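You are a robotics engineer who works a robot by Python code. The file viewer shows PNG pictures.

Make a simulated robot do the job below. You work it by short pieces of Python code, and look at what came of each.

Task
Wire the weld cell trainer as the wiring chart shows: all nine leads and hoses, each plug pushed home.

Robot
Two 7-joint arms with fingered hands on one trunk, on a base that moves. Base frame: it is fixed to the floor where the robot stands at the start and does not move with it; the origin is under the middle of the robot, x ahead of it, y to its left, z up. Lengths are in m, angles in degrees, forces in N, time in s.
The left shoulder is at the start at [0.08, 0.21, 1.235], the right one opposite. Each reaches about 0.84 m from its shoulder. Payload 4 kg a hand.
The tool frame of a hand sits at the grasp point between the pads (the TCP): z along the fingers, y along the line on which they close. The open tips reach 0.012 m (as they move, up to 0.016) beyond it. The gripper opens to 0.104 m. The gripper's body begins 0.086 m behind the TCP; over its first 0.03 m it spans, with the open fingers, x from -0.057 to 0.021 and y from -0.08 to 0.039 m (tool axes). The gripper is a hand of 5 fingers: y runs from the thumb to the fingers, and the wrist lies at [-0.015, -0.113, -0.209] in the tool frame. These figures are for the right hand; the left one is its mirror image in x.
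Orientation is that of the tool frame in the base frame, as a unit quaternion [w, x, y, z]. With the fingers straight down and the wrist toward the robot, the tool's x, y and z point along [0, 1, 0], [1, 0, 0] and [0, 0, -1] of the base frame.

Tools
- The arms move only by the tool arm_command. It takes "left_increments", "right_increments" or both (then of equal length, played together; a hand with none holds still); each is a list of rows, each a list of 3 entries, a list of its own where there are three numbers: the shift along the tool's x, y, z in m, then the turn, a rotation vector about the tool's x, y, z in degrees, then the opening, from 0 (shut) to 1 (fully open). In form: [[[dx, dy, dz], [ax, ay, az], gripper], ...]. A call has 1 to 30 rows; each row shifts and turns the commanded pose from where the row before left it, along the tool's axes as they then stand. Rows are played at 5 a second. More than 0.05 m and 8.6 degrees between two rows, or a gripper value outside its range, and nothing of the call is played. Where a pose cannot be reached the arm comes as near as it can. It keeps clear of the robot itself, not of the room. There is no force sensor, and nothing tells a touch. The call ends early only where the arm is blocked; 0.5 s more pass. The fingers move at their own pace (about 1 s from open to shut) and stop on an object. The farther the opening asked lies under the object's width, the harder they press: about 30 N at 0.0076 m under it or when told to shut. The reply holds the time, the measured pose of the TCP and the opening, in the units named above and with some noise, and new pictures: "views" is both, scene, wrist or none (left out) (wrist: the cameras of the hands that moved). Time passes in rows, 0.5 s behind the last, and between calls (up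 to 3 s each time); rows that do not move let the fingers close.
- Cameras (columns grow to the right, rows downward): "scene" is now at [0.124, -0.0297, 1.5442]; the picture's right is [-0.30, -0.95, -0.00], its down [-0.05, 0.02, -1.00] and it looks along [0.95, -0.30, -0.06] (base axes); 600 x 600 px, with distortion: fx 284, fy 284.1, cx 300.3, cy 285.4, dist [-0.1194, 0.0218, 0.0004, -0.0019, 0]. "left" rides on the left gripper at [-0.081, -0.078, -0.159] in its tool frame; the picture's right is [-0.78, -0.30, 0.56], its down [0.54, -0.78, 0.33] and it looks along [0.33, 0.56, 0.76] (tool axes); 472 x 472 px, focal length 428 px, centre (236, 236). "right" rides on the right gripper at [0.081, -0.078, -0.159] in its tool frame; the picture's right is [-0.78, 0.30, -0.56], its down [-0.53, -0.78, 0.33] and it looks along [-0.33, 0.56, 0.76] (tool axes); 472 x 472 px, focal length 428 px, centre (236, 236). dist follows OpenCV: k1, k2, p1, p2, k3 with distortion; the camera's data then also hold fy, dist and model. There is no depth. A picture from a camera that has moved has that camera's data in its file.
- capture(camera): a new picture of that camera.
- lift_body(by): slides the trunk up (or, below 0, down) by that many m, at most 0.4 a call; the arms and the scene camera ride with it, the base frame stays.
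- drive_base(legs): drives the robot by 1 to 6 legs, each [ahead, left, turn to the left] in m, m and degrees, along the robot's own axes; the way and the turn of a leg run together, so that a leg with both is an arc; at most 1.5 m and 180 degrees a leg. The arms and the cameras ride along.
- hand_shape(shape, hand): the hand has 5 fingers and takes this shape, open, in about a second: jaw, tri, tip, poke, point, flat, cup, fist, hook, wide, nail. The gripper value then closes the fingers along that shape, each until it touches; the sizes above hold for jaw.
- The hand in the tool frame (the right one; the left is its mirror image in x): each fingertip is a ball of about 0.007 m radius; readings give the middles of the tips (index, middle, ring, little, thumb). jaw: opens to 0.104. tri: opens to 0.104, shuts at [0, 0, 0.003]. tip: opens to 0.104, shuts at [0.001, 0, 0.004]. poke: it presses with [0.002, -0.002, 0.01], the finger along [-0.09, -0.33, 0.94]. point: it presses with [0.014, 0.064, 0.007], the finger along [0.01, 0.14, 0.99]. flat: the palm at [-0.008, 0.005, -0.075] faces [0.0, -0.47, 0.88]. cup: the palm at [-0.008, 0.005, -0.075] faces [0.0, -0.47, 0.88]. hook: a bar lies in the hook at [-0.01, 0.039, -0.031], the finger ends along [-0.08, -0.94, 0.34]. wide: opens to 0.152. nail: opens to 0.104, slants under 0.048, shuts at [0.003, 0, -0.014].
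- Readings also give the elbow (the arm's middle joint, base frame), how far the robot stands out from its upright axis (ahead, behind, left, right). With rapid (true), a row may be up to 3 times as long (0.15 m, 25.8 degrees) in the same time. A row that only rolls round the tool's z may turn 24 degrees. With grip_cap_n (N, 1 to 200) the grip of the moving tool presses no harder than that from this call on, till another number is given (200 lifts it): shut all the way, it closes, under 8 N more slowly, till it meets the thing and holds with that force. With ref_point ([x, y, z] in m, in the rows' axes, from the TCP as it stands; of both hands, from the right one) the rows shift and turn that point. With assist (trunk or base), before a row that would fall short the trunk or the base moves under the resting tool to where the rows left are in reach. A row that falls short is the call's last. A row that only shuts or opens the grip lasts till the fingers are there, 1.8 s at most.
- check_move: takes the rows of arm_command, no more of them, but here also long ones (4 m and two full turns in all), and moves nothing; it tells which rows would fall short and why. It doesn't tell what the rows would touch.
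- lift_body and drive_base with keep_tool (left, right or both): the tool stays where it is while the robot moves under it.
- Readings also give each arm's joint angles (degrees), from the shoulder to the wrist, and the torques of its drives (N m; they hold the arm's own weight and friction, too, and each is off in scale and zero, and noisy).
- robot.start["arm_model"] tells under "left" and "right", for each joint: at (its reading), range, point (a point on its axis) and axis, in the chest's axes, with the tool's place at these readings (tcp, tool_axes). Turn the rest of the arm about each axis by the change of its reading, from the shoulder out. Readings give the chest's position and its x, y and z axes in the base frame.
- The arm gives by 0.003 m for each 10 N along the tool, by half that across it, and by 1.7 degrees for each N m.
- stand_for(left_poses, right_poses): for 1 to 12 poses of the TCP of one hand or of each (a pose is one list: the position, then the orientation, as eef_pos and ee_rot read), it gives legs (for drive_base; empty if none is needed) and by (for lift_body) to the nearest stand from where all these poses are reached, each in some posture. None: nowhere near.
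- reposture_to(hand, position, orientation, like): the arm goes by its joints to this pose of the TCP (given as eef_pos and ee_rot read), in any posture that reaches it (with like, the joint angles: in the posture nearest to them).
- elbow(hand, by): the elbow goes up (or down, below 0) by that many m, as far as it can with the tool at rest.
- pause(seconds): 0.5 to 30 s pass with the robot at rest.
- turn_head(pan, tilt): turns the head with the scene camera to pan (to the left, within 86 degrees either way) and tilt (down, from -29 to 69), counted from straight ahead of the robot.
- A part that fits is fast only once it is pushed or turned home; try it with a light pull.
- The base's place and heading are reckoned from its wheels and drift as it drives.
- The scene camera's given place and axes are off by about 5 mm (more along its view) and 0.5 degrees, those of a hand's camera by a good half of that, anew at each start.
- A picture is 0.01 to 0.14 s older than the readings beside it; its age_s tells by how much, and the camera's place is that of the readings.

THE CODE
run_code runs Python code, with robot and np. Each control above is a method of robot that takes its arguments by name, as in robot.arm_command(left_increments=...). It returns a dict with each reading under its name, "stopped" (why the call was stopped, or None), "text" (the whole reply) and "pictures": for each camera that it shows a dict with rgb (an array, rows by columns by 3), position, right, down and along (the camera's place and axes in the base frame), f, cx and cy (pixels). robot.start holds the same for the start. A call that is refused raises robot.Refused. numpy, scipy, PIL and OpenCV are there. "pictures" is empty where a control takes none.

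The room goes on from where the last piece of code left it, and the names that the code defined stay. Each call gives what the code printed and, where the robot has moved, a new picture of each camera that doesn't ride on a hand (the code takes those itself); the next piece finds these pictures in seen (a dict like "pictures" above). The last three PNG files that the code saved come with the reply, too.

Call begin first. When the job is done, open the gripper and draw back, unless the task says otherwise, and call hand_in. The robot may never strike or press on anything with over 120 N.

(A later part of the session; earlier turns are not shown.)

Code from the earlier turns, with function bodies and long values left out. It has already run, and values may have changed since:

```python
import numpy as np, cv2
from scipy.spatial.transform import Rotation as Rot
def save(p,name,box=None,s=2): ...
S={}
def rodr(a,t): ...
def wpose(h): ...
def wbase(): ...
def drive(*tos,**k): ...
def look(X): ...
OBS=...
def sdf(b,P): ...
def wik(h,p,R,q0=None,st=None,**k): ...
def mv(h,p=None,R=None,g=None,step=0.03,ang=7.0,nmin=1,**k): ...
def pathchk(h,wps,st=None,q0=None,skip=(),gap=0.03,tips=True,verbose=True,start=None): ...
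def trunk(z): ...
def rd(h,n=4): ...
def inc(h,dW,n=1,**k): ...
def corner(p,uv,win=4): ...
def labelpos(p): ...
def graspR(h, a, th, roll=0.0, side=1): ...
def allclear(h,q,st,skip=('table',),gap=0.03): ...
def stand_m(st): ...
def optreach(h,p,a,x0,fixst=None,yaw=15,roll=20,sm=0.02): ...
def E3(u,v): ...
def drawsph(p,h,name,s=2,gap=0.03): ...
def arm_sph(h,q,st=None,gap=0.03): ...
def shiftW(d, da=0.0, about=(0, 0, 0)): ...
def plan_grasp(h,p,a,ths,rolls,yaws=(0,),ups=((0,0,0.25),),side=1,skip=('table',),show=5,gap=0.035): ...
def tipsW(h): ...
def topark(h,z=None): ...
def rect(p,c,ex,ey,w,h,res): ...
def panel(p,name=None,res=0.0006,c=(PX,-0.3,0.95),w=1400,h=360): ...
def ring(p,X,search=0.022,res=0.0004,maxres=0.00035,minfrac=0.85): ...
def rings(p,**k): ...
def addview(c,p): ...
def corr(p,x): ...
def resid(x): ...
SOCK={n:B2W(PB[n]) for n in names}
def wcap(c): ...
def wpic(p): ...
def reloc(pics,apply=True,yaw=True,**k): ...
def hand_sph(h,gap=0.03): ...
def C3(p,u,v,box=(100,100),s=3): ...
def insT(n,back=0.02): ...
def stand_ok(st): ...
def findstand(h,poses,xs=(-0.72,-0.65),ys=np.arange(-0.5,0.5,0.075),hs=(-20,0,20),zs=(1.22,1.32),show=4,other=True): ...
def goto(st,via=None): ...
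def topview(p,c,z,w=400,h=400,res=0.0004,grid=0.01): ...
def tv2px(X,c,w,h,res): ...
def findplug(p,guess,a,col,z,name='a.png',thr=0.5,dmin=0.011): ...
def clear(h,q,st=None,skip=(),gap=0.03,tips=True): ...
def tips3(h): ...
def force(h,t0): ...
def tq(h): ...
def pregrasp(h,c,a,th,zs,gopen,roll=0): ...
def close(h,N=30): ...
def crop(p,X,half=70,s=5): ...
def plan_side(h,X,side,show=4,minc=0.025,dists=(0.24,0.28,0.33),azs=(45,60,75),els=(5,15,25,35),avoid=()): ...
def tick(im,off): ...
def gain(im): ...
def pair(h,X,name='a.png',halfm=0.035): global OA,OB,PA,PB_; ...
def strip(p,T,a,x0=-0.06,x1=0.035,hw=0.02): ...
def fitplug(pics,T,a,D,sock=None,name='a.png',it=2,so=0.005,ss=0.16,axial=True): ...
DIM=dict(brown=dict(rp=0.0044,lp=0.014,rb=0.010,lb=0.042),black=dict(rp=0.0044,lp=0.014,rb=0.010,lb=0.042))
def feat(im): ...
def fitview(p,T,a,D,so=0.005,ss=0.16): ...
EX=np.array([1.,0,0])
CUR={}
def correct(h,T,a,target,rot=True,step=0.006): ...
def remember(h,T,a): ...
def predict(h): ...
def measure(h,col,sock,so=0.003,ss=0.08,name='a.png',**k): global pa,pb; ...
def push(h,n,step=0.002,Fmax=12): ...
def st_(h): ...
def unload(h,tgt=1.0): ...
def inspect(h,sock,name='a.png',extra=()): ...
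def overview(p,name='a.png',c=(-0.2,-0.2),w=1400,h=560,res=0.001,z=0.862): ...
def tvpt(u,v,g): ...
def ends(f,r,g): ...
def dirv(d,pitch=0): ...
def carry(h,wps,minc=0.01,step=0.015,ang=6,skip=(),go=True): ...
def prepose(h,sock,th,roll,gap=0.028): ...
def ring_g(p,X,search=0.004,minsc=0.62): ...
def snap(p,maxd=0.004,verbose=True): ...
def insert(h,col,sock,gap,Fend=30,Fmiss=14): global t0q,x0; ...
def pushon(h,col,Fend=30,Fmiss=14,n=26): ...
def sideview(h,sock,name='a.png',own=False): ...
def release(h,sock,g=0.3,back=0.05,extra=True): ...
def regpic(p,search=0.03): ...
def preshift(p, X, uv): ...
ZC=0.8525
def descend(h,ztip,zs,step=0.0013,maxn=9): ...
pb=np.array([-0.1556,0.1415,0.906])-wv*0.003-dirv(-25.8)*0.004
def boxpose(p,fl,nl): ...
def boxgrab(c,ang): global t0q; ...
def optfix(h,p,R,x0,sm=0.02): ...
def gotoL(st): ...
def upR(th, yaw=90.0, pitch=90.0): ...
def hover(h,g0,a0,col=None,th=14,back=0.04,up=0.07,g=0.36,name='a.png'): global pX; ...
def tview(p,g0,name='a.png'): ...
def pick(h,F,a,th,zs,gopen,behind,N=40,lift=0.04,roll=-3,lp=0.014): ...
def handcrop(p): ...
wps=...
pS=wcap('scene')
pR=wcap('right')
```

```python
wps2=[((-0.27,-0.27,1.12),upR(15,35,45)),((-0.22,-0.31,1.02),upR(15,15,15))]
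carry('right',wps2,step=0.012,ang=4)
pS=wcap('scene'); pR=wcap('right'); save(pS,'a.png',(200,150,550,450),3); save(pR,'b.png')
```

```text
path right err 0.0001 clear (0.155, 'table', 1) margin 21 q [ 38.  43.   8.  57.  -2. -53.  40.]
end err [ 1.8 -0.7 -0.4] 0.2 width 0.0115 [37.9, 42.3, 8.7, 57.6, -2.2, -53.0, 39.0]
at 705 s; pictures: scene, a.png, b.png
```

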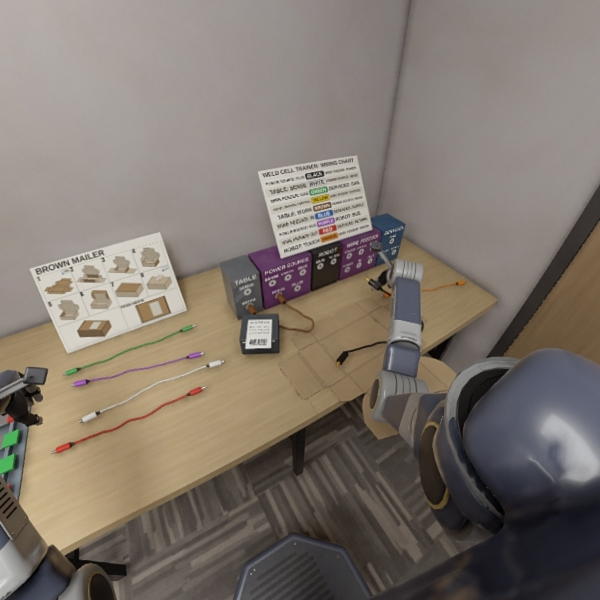

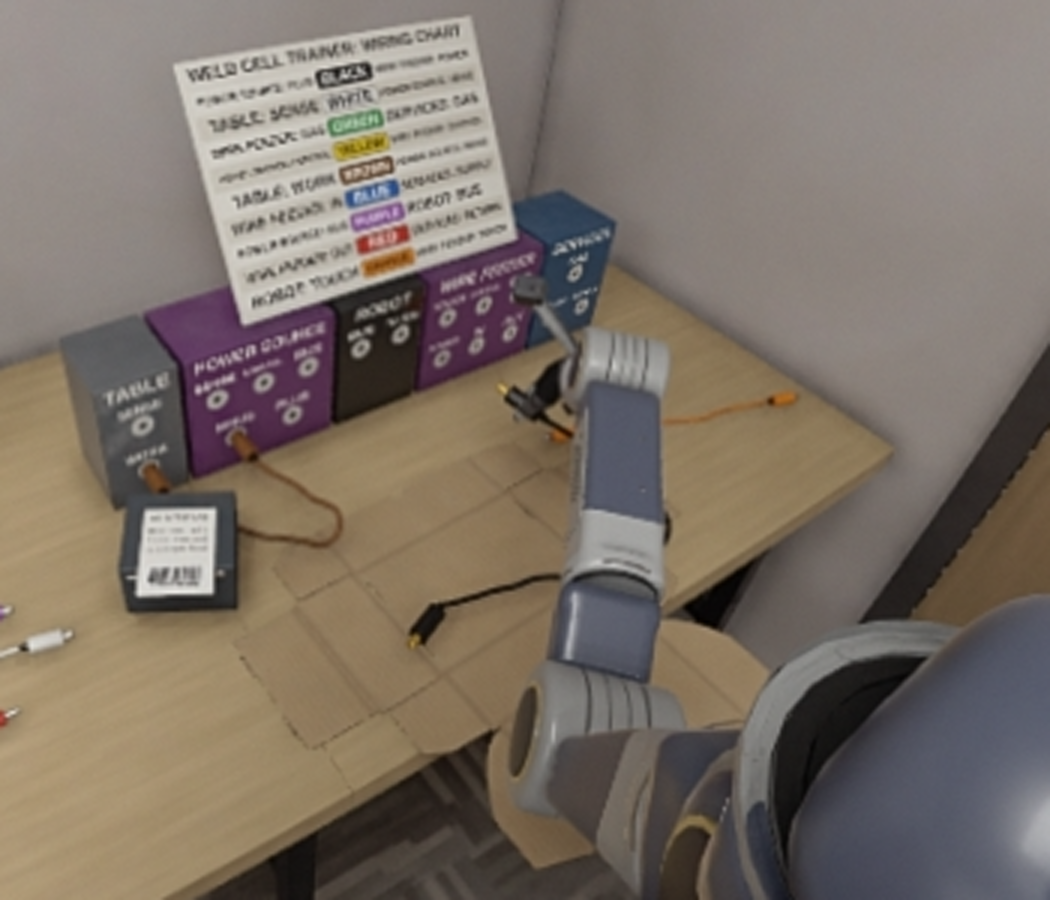

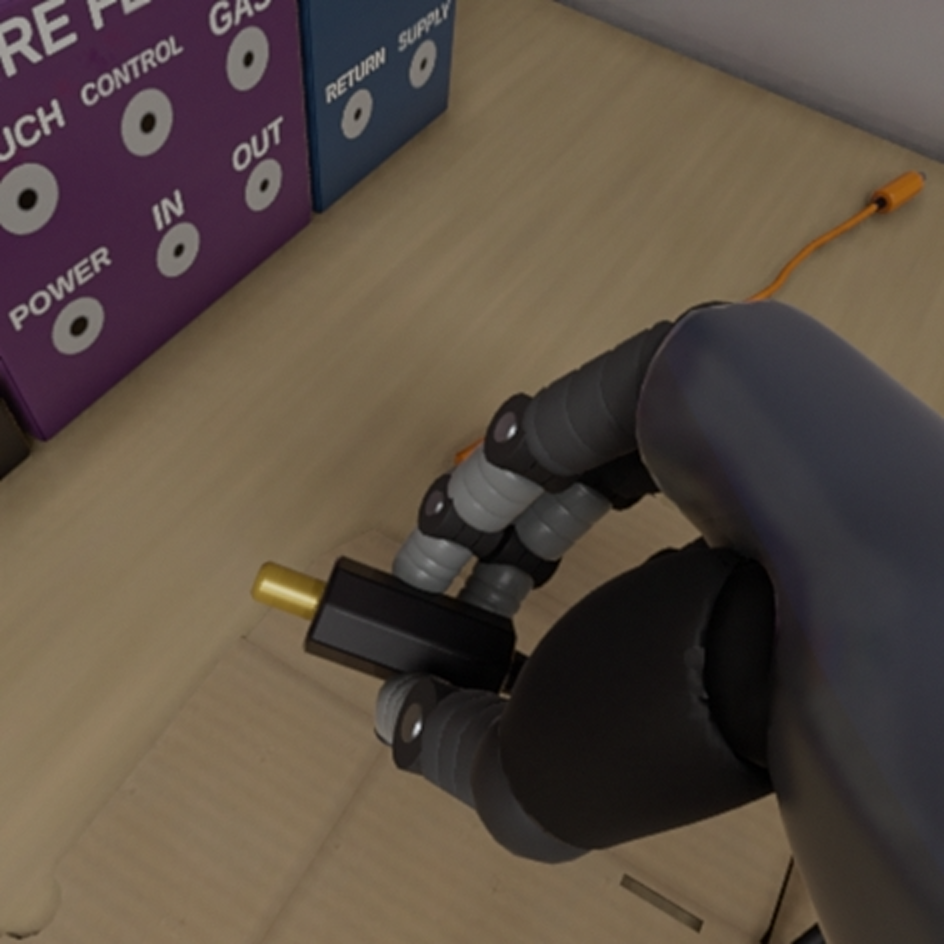

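```python
carry('right',[((-0.19,-0.31,0.95),upR(15,10,5))],step=0.012,ang=4)
print(stand_ok([-0.72,-0.09,0]),stand_ok([-0.65,-0.09,0]))
p=drive([-0.76,0.0,0],keep_tool='right')
print(wpose('right')[0],S['right_joint angles'],S['right_grip_width'],wpose('left')[0])
p=look([-0.05,-0.25,0.9]); reloc([p],search=0.03); save(p,'a.png')
```

```text
path right err 0.0002 clear (0.086, 'table', 1) margin 30 q [ 34.  51.   5.  32. -22. -45.  58.]
end err [ 0.2  1.  -1.6] 0.4 width 0.0115 [34.1, 50.9, 5.4, 33.0, -21.4, -44.9, 57.5]
0.098 0.032
base [-0.7639  0.0047  0.7029]
[-0.1892 -0.3024  0.9504] [3.2, 21.3, -3.7, 78.3, -33.4, -76.1, 89.0] 0.0112 [-0.2203  0.2863  1.1191]
reloc n 17 d [ 0.6  3.5 -0.5] yaw -0.02 rms px 0.07
at 715 s; pictures: scene, a.png
```

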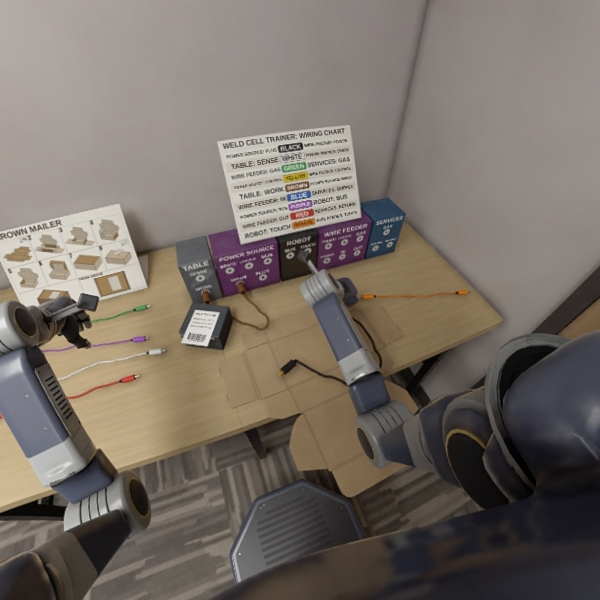

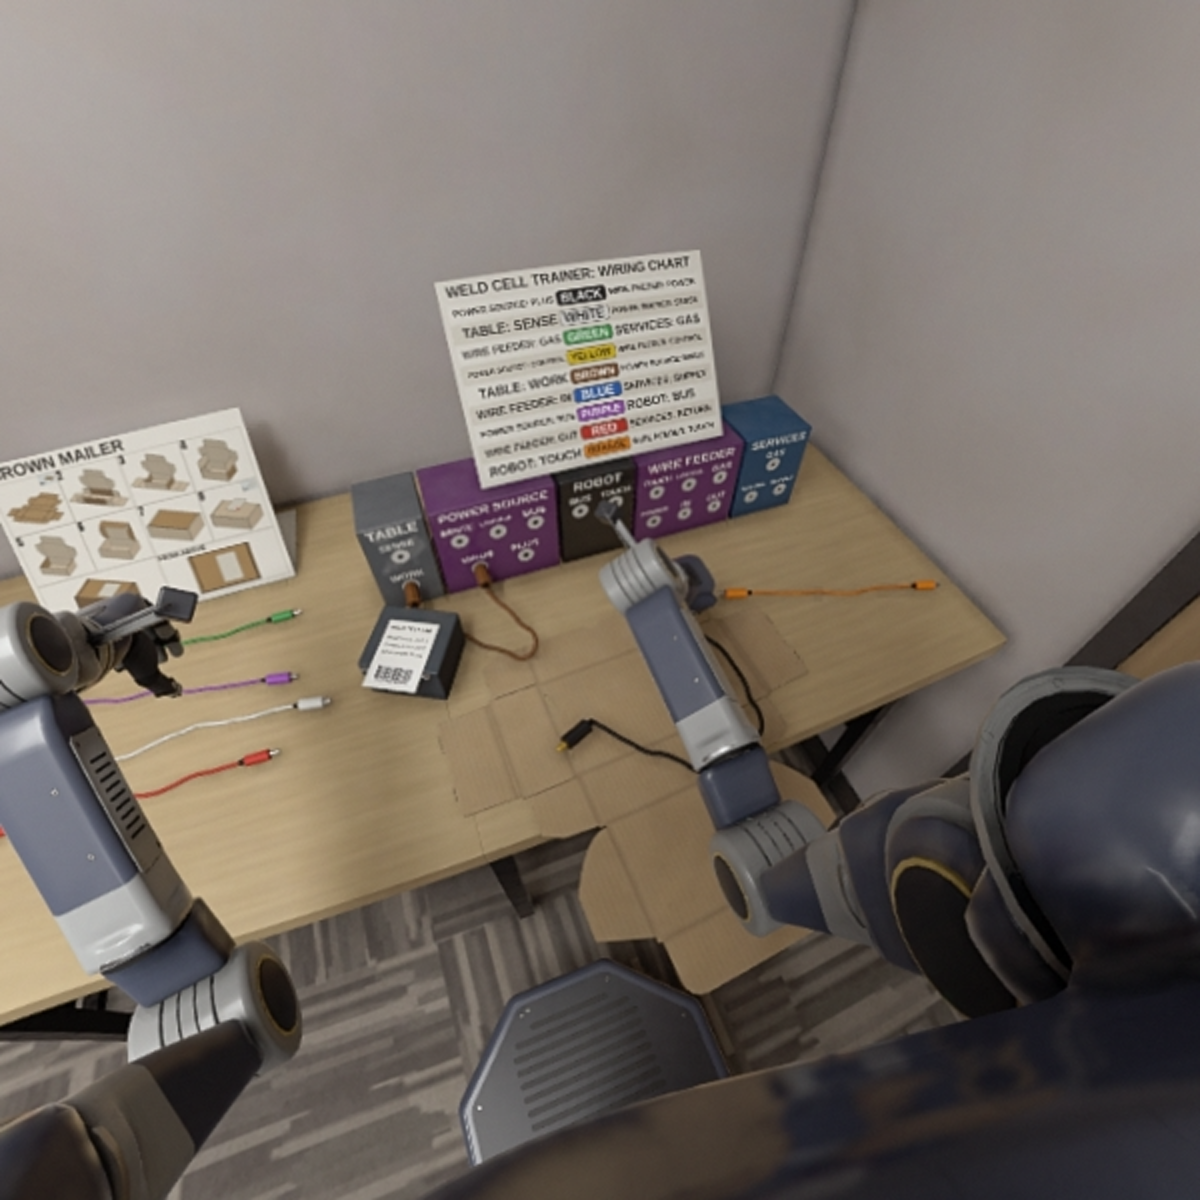

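```python
carry('right',[((-0.11,-0.35,0.93),upR(15,5,3))],step=0.012,ang=4)
p=drive([-0.715,-0.09,0],[-0.65,-0.09,0],keep_tool='right')
print(wpose('right')[0],S['right_joint angles'],S['right_grip_width'],wpose('left')[0])
p=look([-0.05,-0.25,0.9]); reloc([p],search=0.03); print(wbase(),stand_ok(wbase())); save(p,'a.png'); save(wcap('right'),'b.png')
```

```text
path right err 0.0001 clear (0.066, 'table', 1) margin 40 q [  6.  41.  -2.  46. -35. -68.  96.]
end err [ 1.4 -0.3 -1.4] 0.4 width 0.0127 [5.7, 40.4, -2.0, 47.0, -35.7, -68.1, 95.9]
base [-0.6446 -0.0921  0.4189]
[-0.1084 -0.3488  0.9294] [-5.4, 17.9, -4.0, 79.2, -37.3, -83.8, 100.4] 0.0119 [-0.1073  0.1927  1.1192]
reloc n 16 d [ 0.1  0.9 -0.3] yaw 0.07 rms px 0.08
[-0.6444 -0.0922  0.3439] 0.028
at 724 s; pictures: scene, a.png, b.png
```

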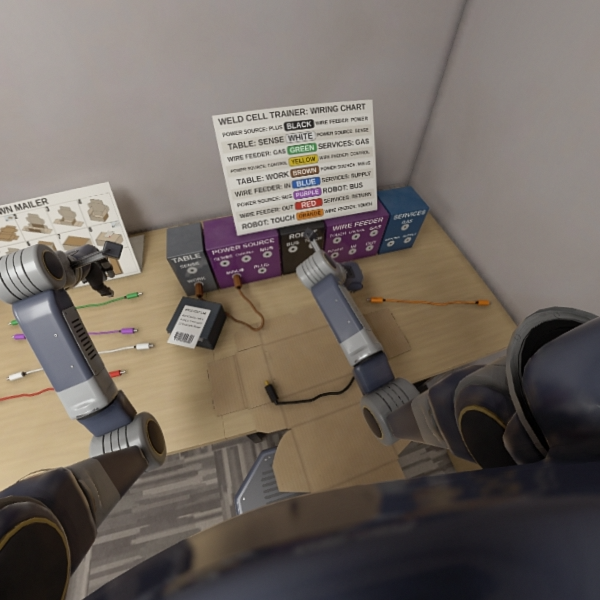

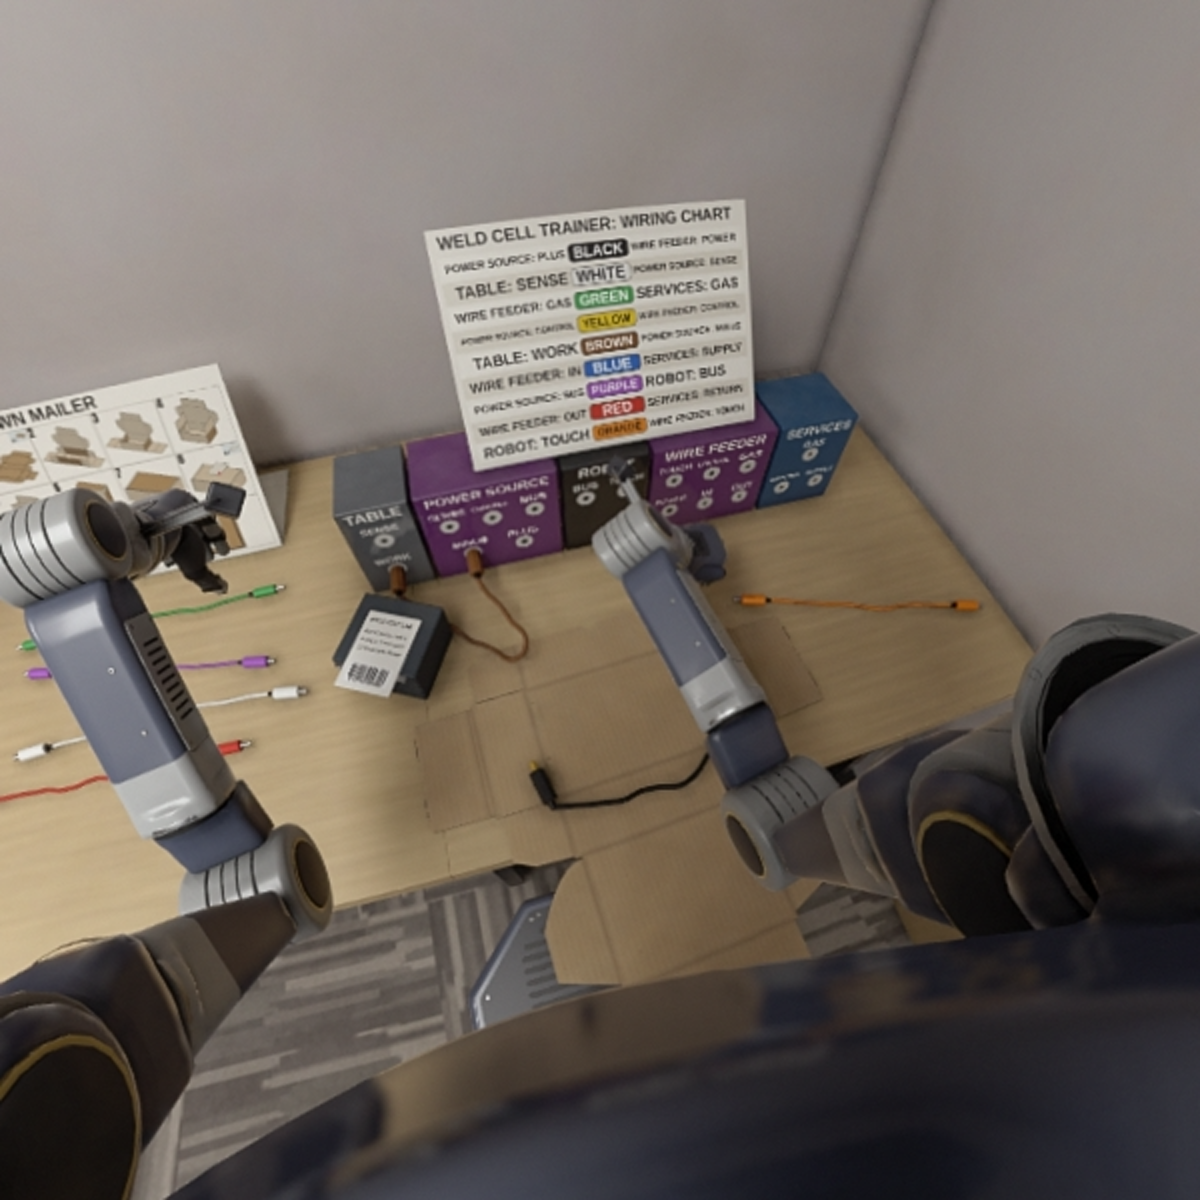

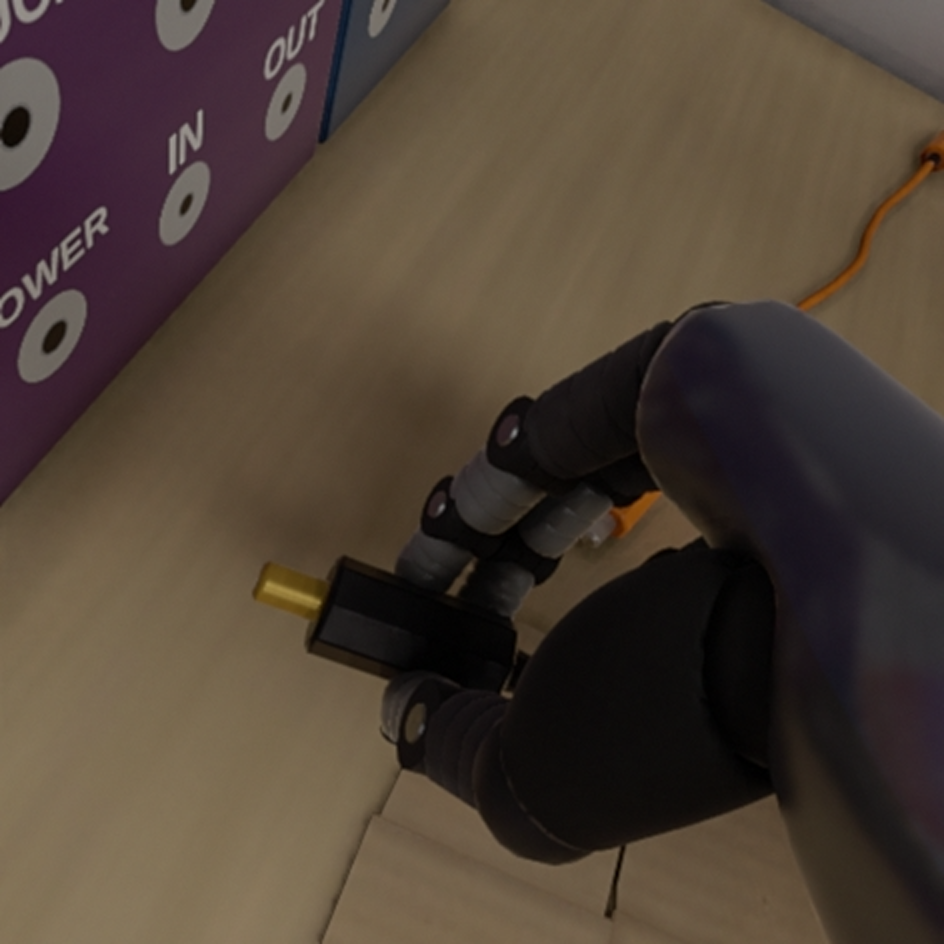

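```python
pi_,Ri=prepose('right','F_POWER',15,0,gap=0.05)
carry('right',[(pi_,Ri)],step=0.01,ang=4)
sv=plan_side('left',SOCK['F_POWER']-[0.03,0,0],1)
```

```text
path right err 0.0 clear (0.039, 'table', 1) margin 33 q [ -2.  28.  -2.  61. -38. -79. 103.]
end err [0.5 0.3 1.7] 0.4 width 0.0116 [-2.0, 27.4, -1.7, 62.4, -37.8, -79.9, 102.4]
4.79 (0.33, 45, 5, 80) [  3.  34. -73.  50.  40.  18. -49.] (0.035, 'other', 15)
5.27 (0.33, 60, 35, -40) [-23.  30.  -3.  47.  56. -37.   6.] (0.05, 'other', 21)
5.29 (0.33, 60, 35, -20) [-20.  36.  -4.  41.  59. -39. -17.] (0.034, 'trainer', 15)
5.31 (0.33, 60, 35, -60) [-27.  25.  -2.  53.  50. -34.  33.] (0.048, 'table', 12)
at 726 s; pictures: scene
```

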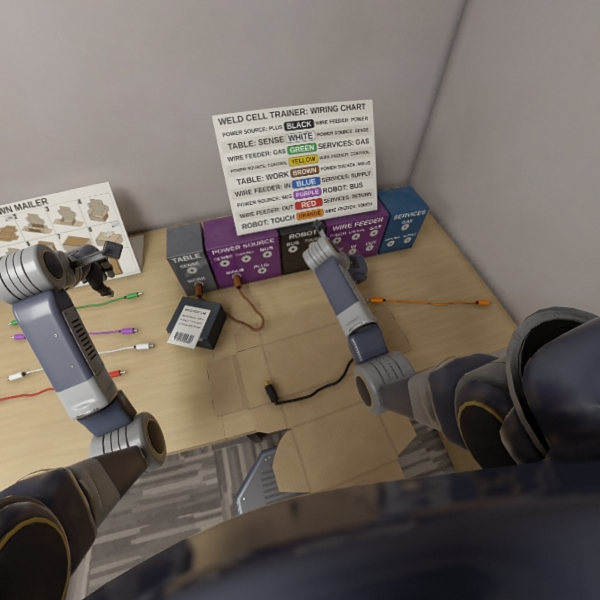

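```python
mv('left',sv[0][4],sv[0][5],g=0.3)
T,a=measure('right','black','F_POWER',so=0.008,ss=0.3); print(CUR); save(pb,'b.png')
```

```text
snap right ['F_POWER', 'F_IN', 'F_OUT'] 1 [ 2.2 -0.2 -0.1] [ 0.06 -0.04 -0.04] res px 0.26
snap left ['F_TOUCH', 'F_POWER', 'S_SUPPLY'] 0 [ 1.3 -0.7 -0.7] [-0.09 -0.01 -0.02] res px 0.11
fit rp [np.float64(4.2), np.float64(4.2)] rb [np.float64(10.8), np.float64(10.2)] xt [np.float64(-0.1), np.float64(0.8)] view angle 60.0
tip-socket mm [-46.9    1.81   2.53] yaw,pitch [4.3 2.7]
{'Tt': array([ 0.0424, -0.0023,  0.0131]), 'at': array([ 0.9736, -0.0691,  0.2177])}
at 729 s; pictures: scene, a.png, b.png
```

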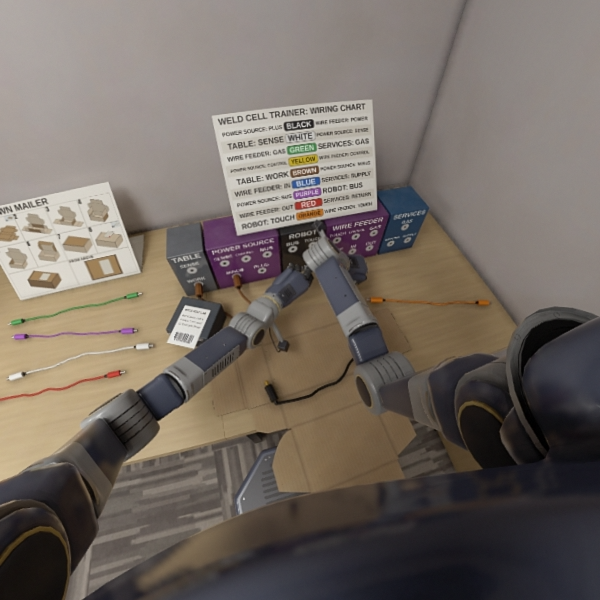

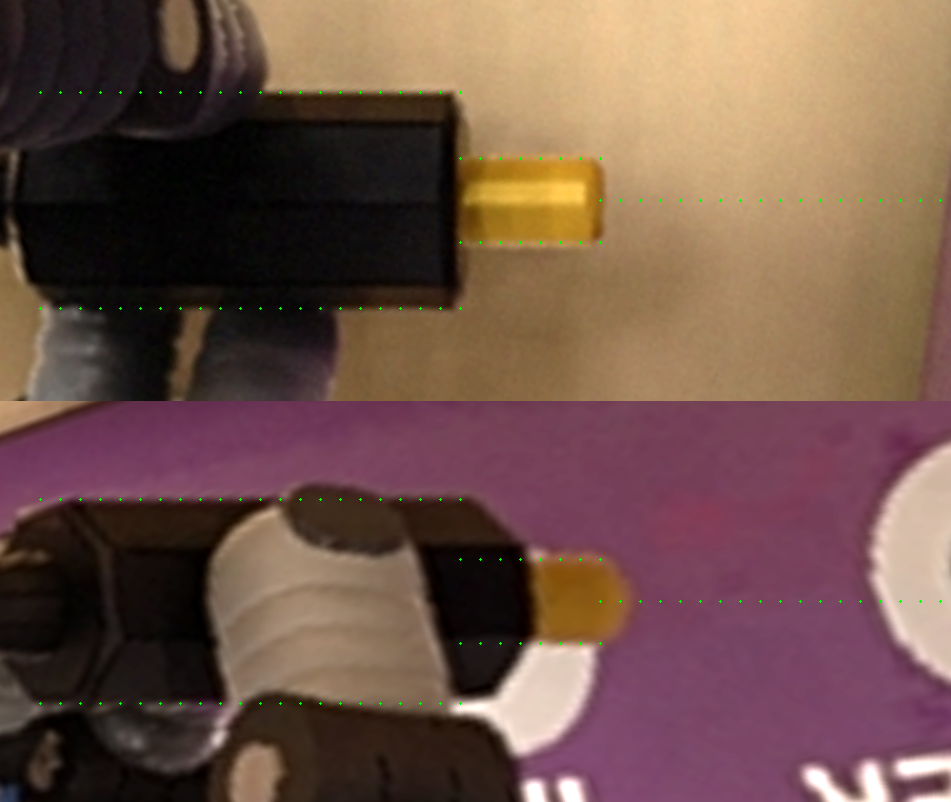

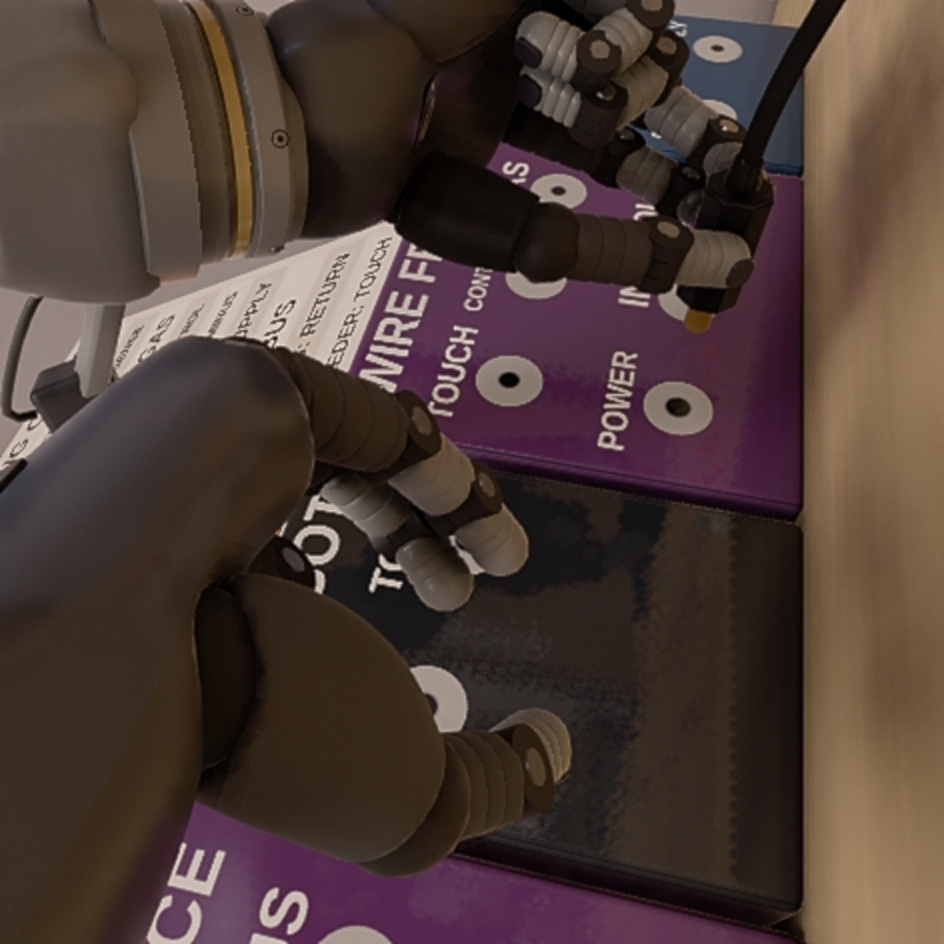

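```python
def seatclr(h,T,a,sock,col,droll=0,over=0.004):
    p,R=wpose(h); Rc=rodr(EX,np.radians(droll))@Rot.align_vectors([EX],[a])[0].as_matrix()
    pf=SOCK[sock]+[DIM[col]['lp']+over,0,0]+Rc@(p-T); q,e=wik(h,pf,Rc@R,S[h+'_joint angles'],it=50)
    P,r=arm_sph(h,q,None,0.015); print('droll',droll,'err',round(e,4),q.round(0),{k:(round(float((sdf(OBS[k],P)-r)[3:].min()),3),int((sdf(OBS[k],P)-r)[3:].argmin())+3) for k in('chart','trainer','table')},clear(h,q,skip=('chart','trainer','table')))
for d in (-10,0,10,20): seatclr('right',T,a,'F_POWER','black',d)
```

```text
droll -10 err 0.0001 [ -6.  49.  -5.  23. -47. -77. 119.] {'chart': (-0.007, 21), 'trainer': (0.005, 21), 'table': (0.059, 5)} (0.004, 'other', 25)
droll 0 err 0.0002 [ -3.  47.  -1.  32. -39. -76. 111.] {'chart': (0.002, 21), 'trainer': (0.014, 3), 'table': (0.061, 4)} (0.034, 'other', 25)
droll 10 err 0.0001 [  0.  46.   2.  37. -30. -75. 103.] {'chart': (0.008, 21), 'trainer': (0.014, 3), 'table': (0.056, 4)} (0.069, 'other', 25)
droll 20 err 0.0001 [  4.  47.   6.  38. -22. -75.  96.] {'chart': (0.011, 21), 'trainer': (0.014, 3), 'table': (0.051, 4)} (0.082, 'post', 21)
at 729 s; pictures: none, as the robot has not moved
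```

```python
def correct(h,T,a,target,rot=True,step=0.006,droll=0):
    p,R=wpose(h); Rc=Rot.align_vectors([EX],[a])[0].as_matrix() if rot else np.eye(3)
    Rc=rodr(EX,np.radians(droll))@Rc
    mv(h,np.array(target)+Rc@(p-T),Rc@R,step=step,ang=3,nmin=2)
correct('right',T,a,SOCK['F_POWER']-[0.022,0,0],droll=20)
T,a=measure('right','black','F_POWER',so=0.004,ss=0.1); print(CUR); save(pb,'b.png')
```

```text
snap right NONE
snap left ['F_TOUCH', 'F_POWER', 'S_SUPPLY'] 0 [ 2.  -0.2 -1. ] [-0.12  0.03  0.04] res px 0.16
fit rp [np.float64(4.35), np.float64(4.2)] rb [np.float64(10.7), np.float64(10.0)] xt [np.float64(0.1), np.float64(3.8)] view angle 82.0
tip-socket mm [-24.15  -1.     0.92] yaw,pitch [-0.9 -0.7]
{'Tt': array([ 0.0396, -0.0021,  0.0111]), 'at': array([ 0.9742, -0.0558,  0.2189])}
at 731 s; pictures: scene, a.png, b.png
```

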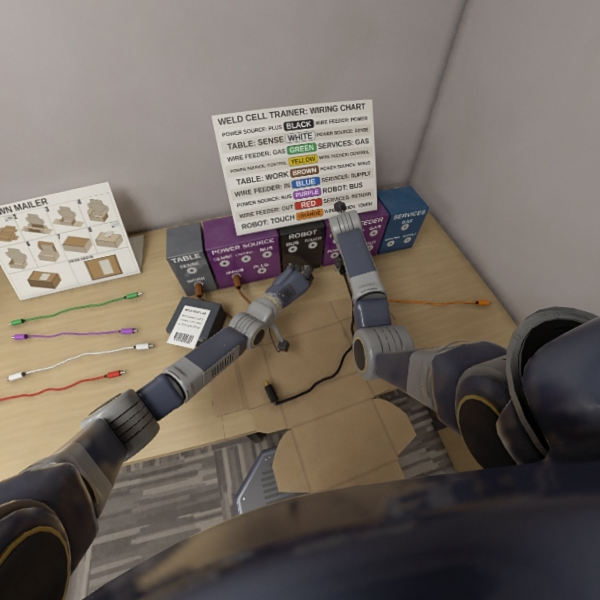

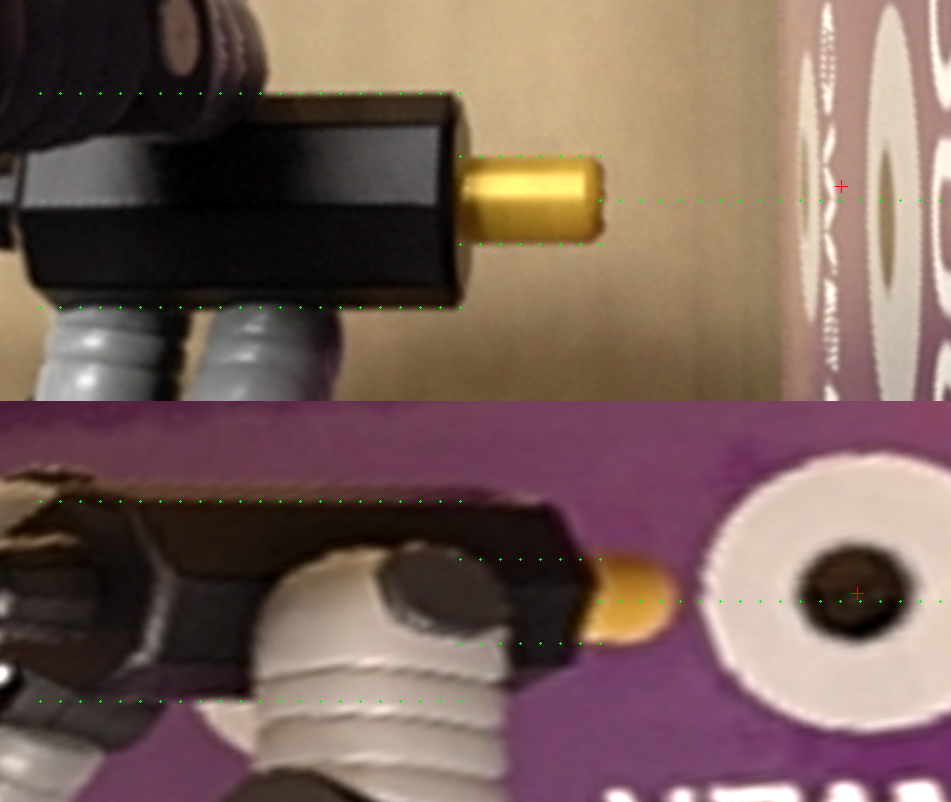

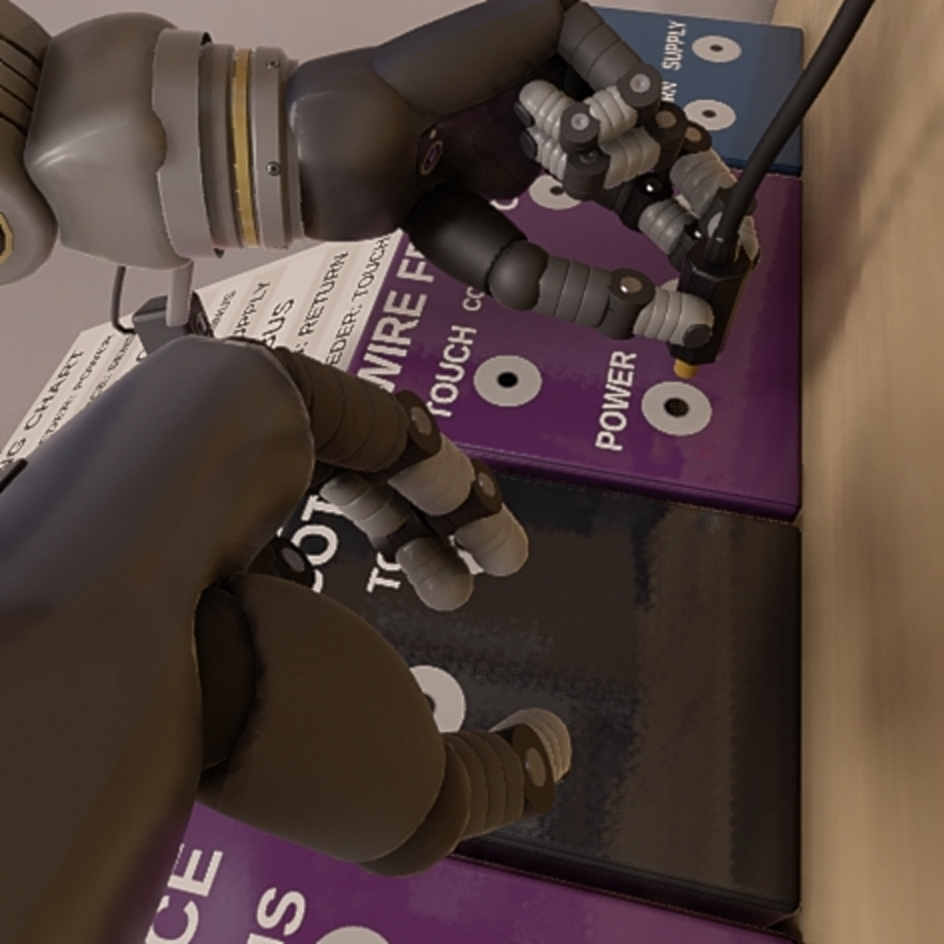

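```python
inc('right',[0,0.001,-0.0009],2)
ok=insert('right','black','F_POWER',0.021,Fend=26); sideview('right','F_POWER',own=True)
```

```text
-0.6,0.1,0.3|-1,-0,0  0.9,-0.5,-0.2|-1,0,1  1.5,-0.8,-0.1|-0,-0,0  1.8,-0.2,-0.9|1,-0,-0  4.5,1.6,1.0|-0,-2,-2  4.6,-1.0,0.7|3,-1,-0  5.1,-0.9,0.2|4,-1,-1  6.3,-0.4,-0.9|5,-1,-0  8.2,-0.1,0.0|4,-0,0  8.5,-1.0,-0.8|6,-1,-0  8.6,-1.0,-0.5|8,-0,-1  9.2,-2.4,-2.0|9,3,0  11.6,0.8,-1.1|9,1,0  11.9,0.7,-1.5|13,-0,-0  15.0,1.2,1.7|11,-1,-2  13.2,0.3,0.0|15,-1,-1  15.8,0.8,0.2|11,-1,-1  15.2,0.1,-0.6|14,-1,-1  15.9,0.2,-0.4|16,-2,-2  18.6,-1.0,0.0|17,0,-2  19.1,-1.1,0.0|18,0,-1  20.0,-1.4,0.3|19,1,-2
[[0.0113, 0.0116, 0.0036], [-0.0078, 0.0124, 0.0039], [-0.0054, -0.0157, 0.0016]]
snap right NONE
at 746 s; pictures: scene, a.png
```

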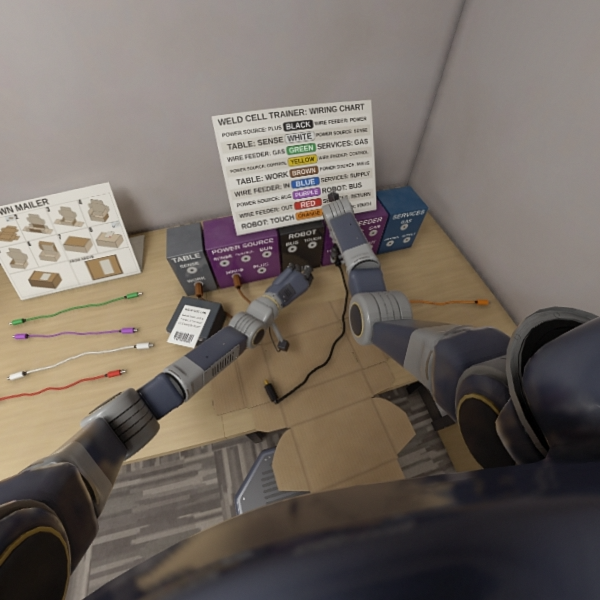

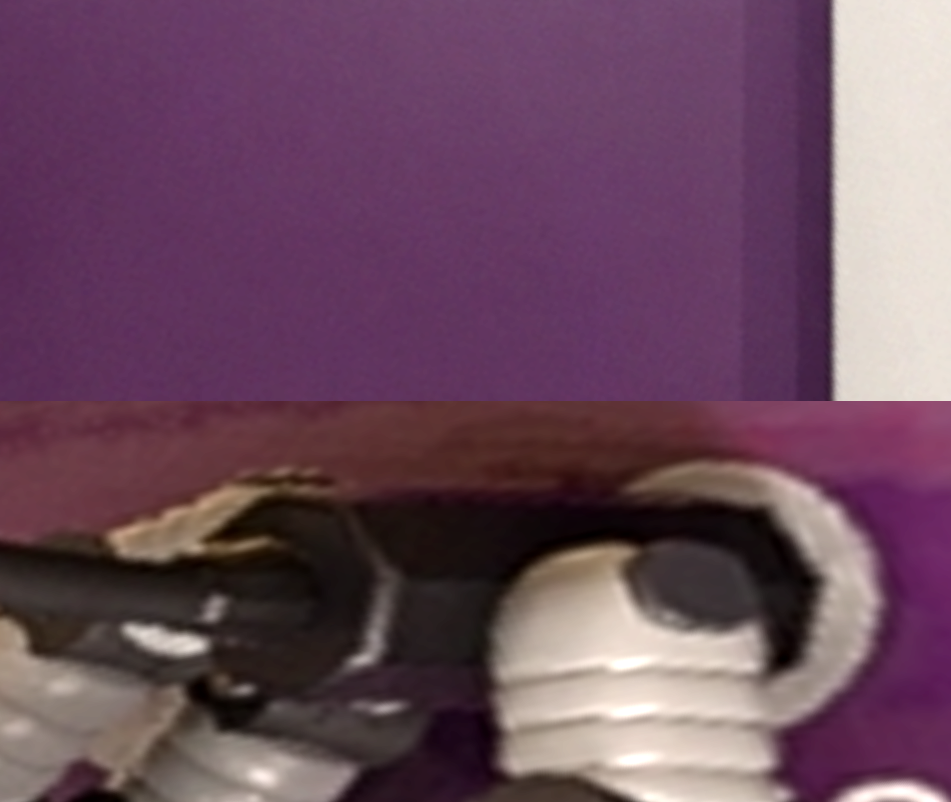

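```python
print(S['right_joint angles'],S['chest position'])
release('right','F_POWER'); save(wcap('left'),'b.png')
```

```text
[3.5, 49.7, 6.3, 33.0, -22.8, -75.0, 96.8] [1.4841, -1.1523, 1.3602]
  d [19.8 -1.2  0.5] F [13.2  2.4 -0.2] plug dir [-1.3 -1.6] thumb [-0.0043, -0.0161, 0.0011]
  d [18.9 -1.7 -0.6] F [ 7.6  2.3 -0.4] plug dir [-1.3 -1.4] thumb [-0.0043, -0.0161, 0.0011]
  d [18.7 -1.8 -0.6] F [4.1 1.7 0.8] plug dir [-1.1 -1.2] thumb [-0.0043, -0.0161, 0.0011]
  d [18.3 -1.7 -0.5] F [1.5 2.3 1.6] plug dir [-1.2 -0.8] thumb [-0.0025, -0.016, 0.0018]
snap right ['F_CTRL'] 1 [ 3.7  0.  -0. ] [ 0.02 -0.02 -0.  ] res px 0.02
snap left ['F_TOUCH', 'F_GAS', 'F_OUT', 'S_RETURN', 'S_SUPPLY'] 0 [ 1.3 -1.5 -0. ] [-0.06 -0.01  0.02] res px 0.12
at 752 s; pictures: scene, a.png, b.png
```

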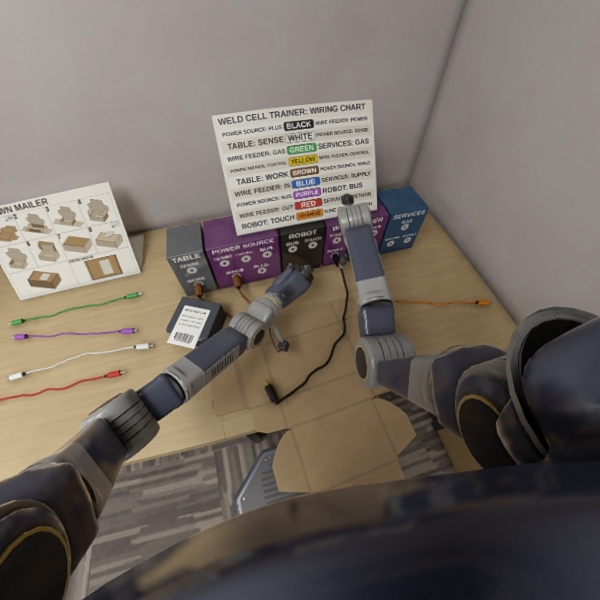

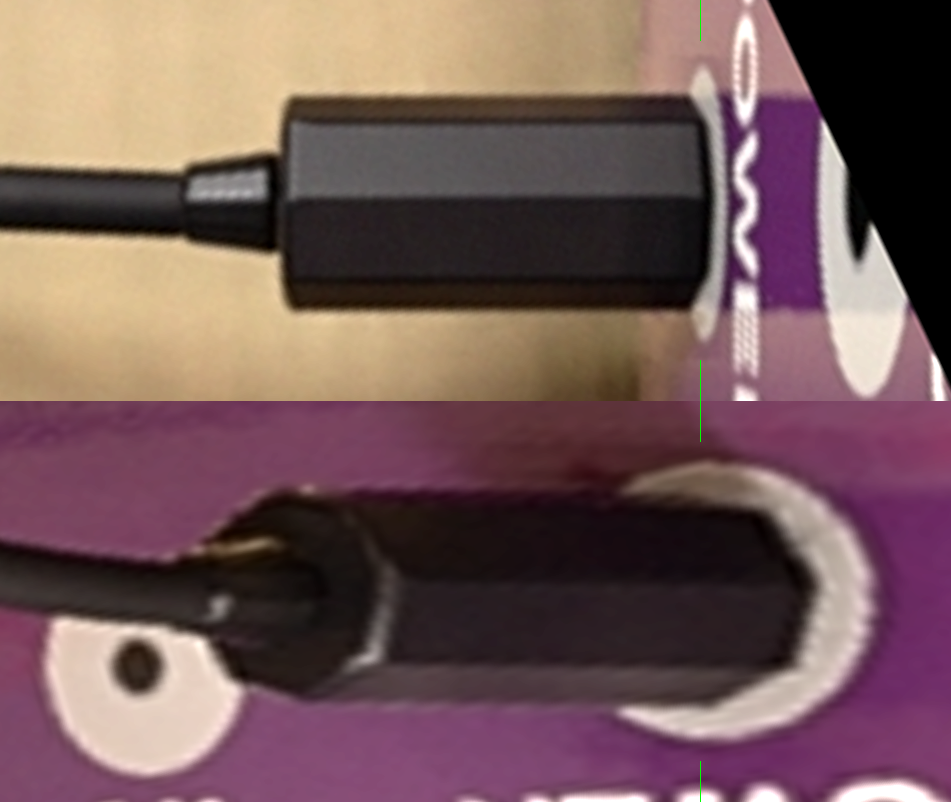

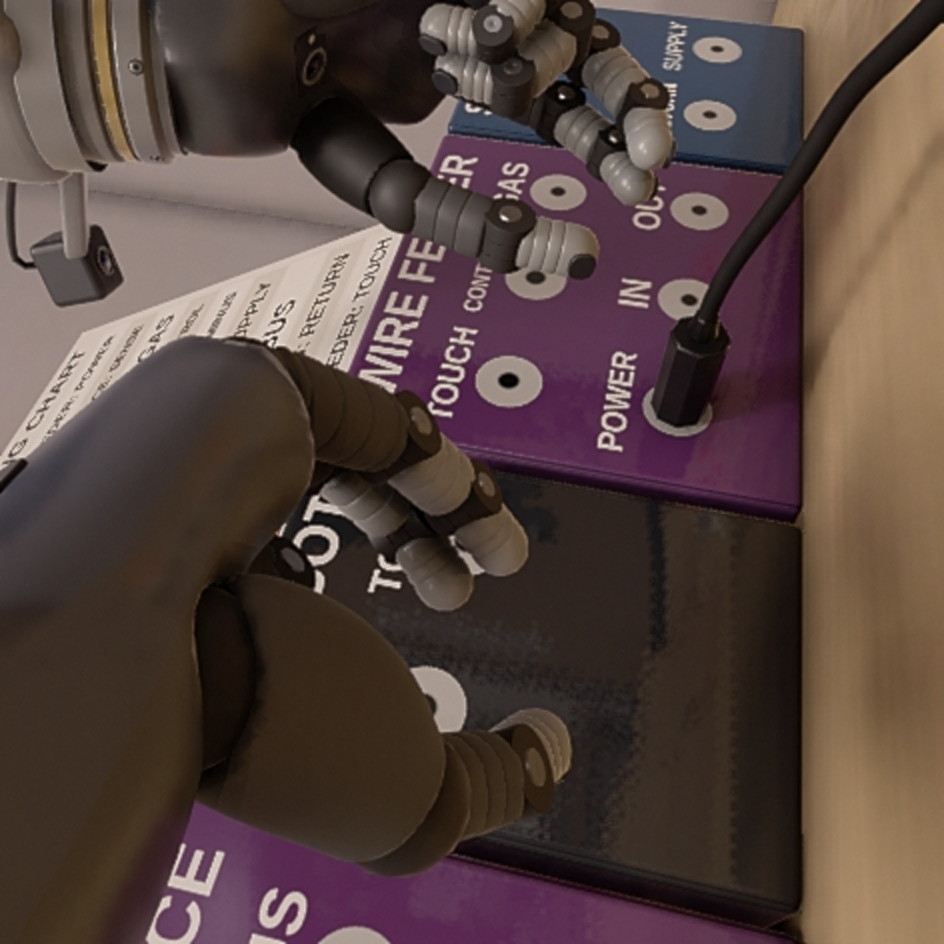

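```python
inc('right',[-0.03,0,0.08],4); inc('left',[-0.03,0.02,0.06],4); topark('left'); topark('right')
p=look([-0.2,-0.15,0.86]); reloc([p]); overview(p,c=(-0.2,-0.2),w=1000,h=560); print(wbase())
```

```text
path left err 0.0002 clear (0.092, 'trainer', 1) margin 23 q [ 25.  31. -19. 105.   6. -92.   8.]
left [11.1, 30.1, -0.7, 105.4, 0.7, -92.6, 0.0] [-0.108   0.1911  1.1202]
path right err 0.0 clear (0.094, 'trainer', 3) margin 12 q [ 15.  30.  -6. 105.   2. -92.   2.]
reloc n 11 d [ 1.  -0.6 -0.3] yaw -0.02 rms px 0.09
[-0.6454 -0.0918  0.3627]
at 763 s; pictures: scene, a.png
```

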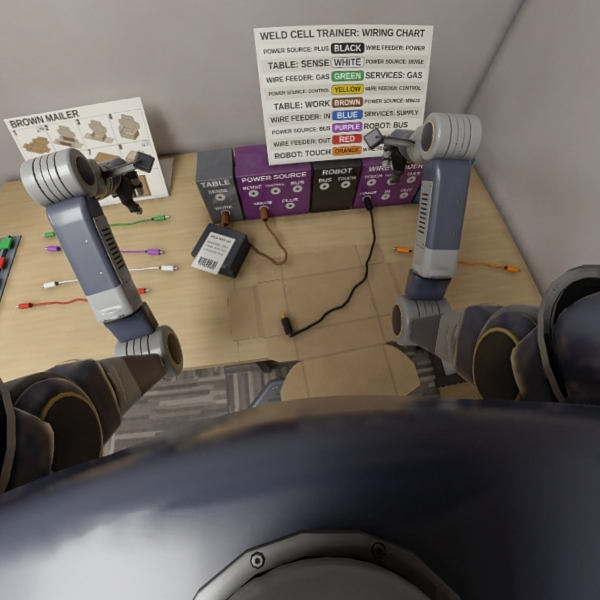

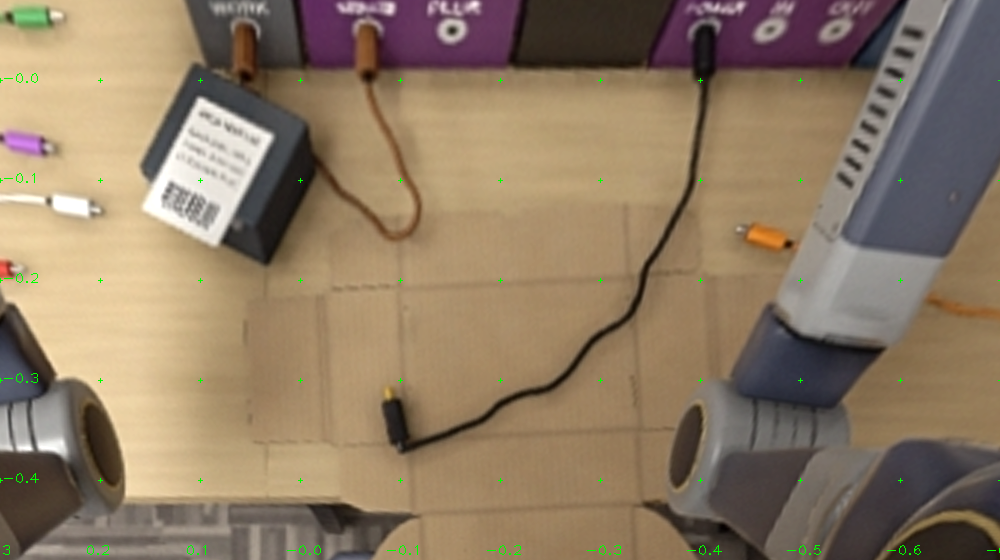

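```python
g0=np.array([-0.342,-0.094,ZC+0.01]); a0=dirv(13)
Rg=graspR('right',a0,15); CUR['at']=Rg.T@a0; CUR['Tt']=np.array([0,0,0.0035])+CUR['at']*0.038
pi_,Ri=prepose('right','P_PLUS',15,15,gap=-0.018)
res=findstand('right',[(g0,Rg),(g0+[-0.04,0,0.07],Rg),(pi_,Ri)],xs=(-0.72,-0.68,-0.65),ys=np.arange(-0.1,0.35,0.05),hs=(-10,0,10),zs=(1.28,1.33,1.36),show=8)
```

```text
2.65 [-0.65, 0.3, 0.0, 1.33] [ 18. -25.   9. 110. -21. -53.  64.] [ 19. -32.  14. 126. -12. -60.  56.] [ 17.  53.   9.  32. -25. -65.  79.]
2.78 [-0.68, 0.3, 10.0, 1.33] [ 24. -25.  16. 109. -17. -52.  62.] [ 25. -32.  21. 125.  -8. -60.  54.] [ 27.  53.  18.  31. -31. -63.  75.]
3.0 [-0.65, 0.3, 10.0, 1.36] [ 27. -29.  16. 105. -16. -43.  62.] [ 26. -39.  22. 121.  -6. -49.  56.] [ 26.  46.  19.  38. -29. -62.  73.]
3.02 [-0.65, 0.3, 0.0, 1.28] [ 18. -24.  10. 119. -18. -62.  60.] [ 19. -28.  16. 134.  -9. -71.  51.] [ 16.  53.  11.  40. -25. -73.  76.]
3.04 [-0.72, 0.25, 10.0, 1.28] [ 15. -20.   9. 116. -25. -69.  72.] [ 17. -24.  12. 133. -21. -79.  64.] [ 22.  60.  13.  29. -30. -70.  82.]
3.04 [-0.68, 0.3, 10.0, 1.28] [ 24. -24.  17. 118. -14. -61.  57.] [ 26. -28.  24. 133.  -4. -71.  48.] [ 25.  54.  19.  40. -30. -72.  72.]
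3.06 [-0.65, 0.25, 0.0, 1.36] [ 14. -28.   1. 106. -33. -52.  82.] [ 14. -38.   3. 123. -28. -57.  75.] [ 14.  49.   2.  33. -22. -65.  87.]
3.09 [-0.65, 0.3, 10.0, 1.33] [ 26. -30.  17. 111. -14. -48.  60.] [ 26. -39.  24. 127.  -3. -55.  53.] [ 25.  46.  21.  44. -29. -67.  71.]
at 763 s; pictures: none, as the robot has not moved
```

```python
print(stand_ok([-0.63,0.25,0]))
p=goto([-0.635,0.25,0,1.34],via=[-0.71,-0.09,0]) if False else None
drive([-0.71,-0.09,0],[-0.71,0.25,0]); p=goto([-0.635,0.25,0,1.34])
hover('right',g0,a0,th=15)
```

```text
0.052
base [-0.7077  0.245  -0.0373]
base [-0.638   0.2544  0.1627]
reloc n 11 d [ 0.9  1.8 -0.4] yaw 0.28 rms px 0.09
base [-0.636   0.2558 -0.116 ] 0.061
path right err 0.0 clear (0.069, 'table', 1) margin 18 q [ 27. -39.   2. 127. -21. -54.  61.]
at 774 s; pictures: scene, a.png
```

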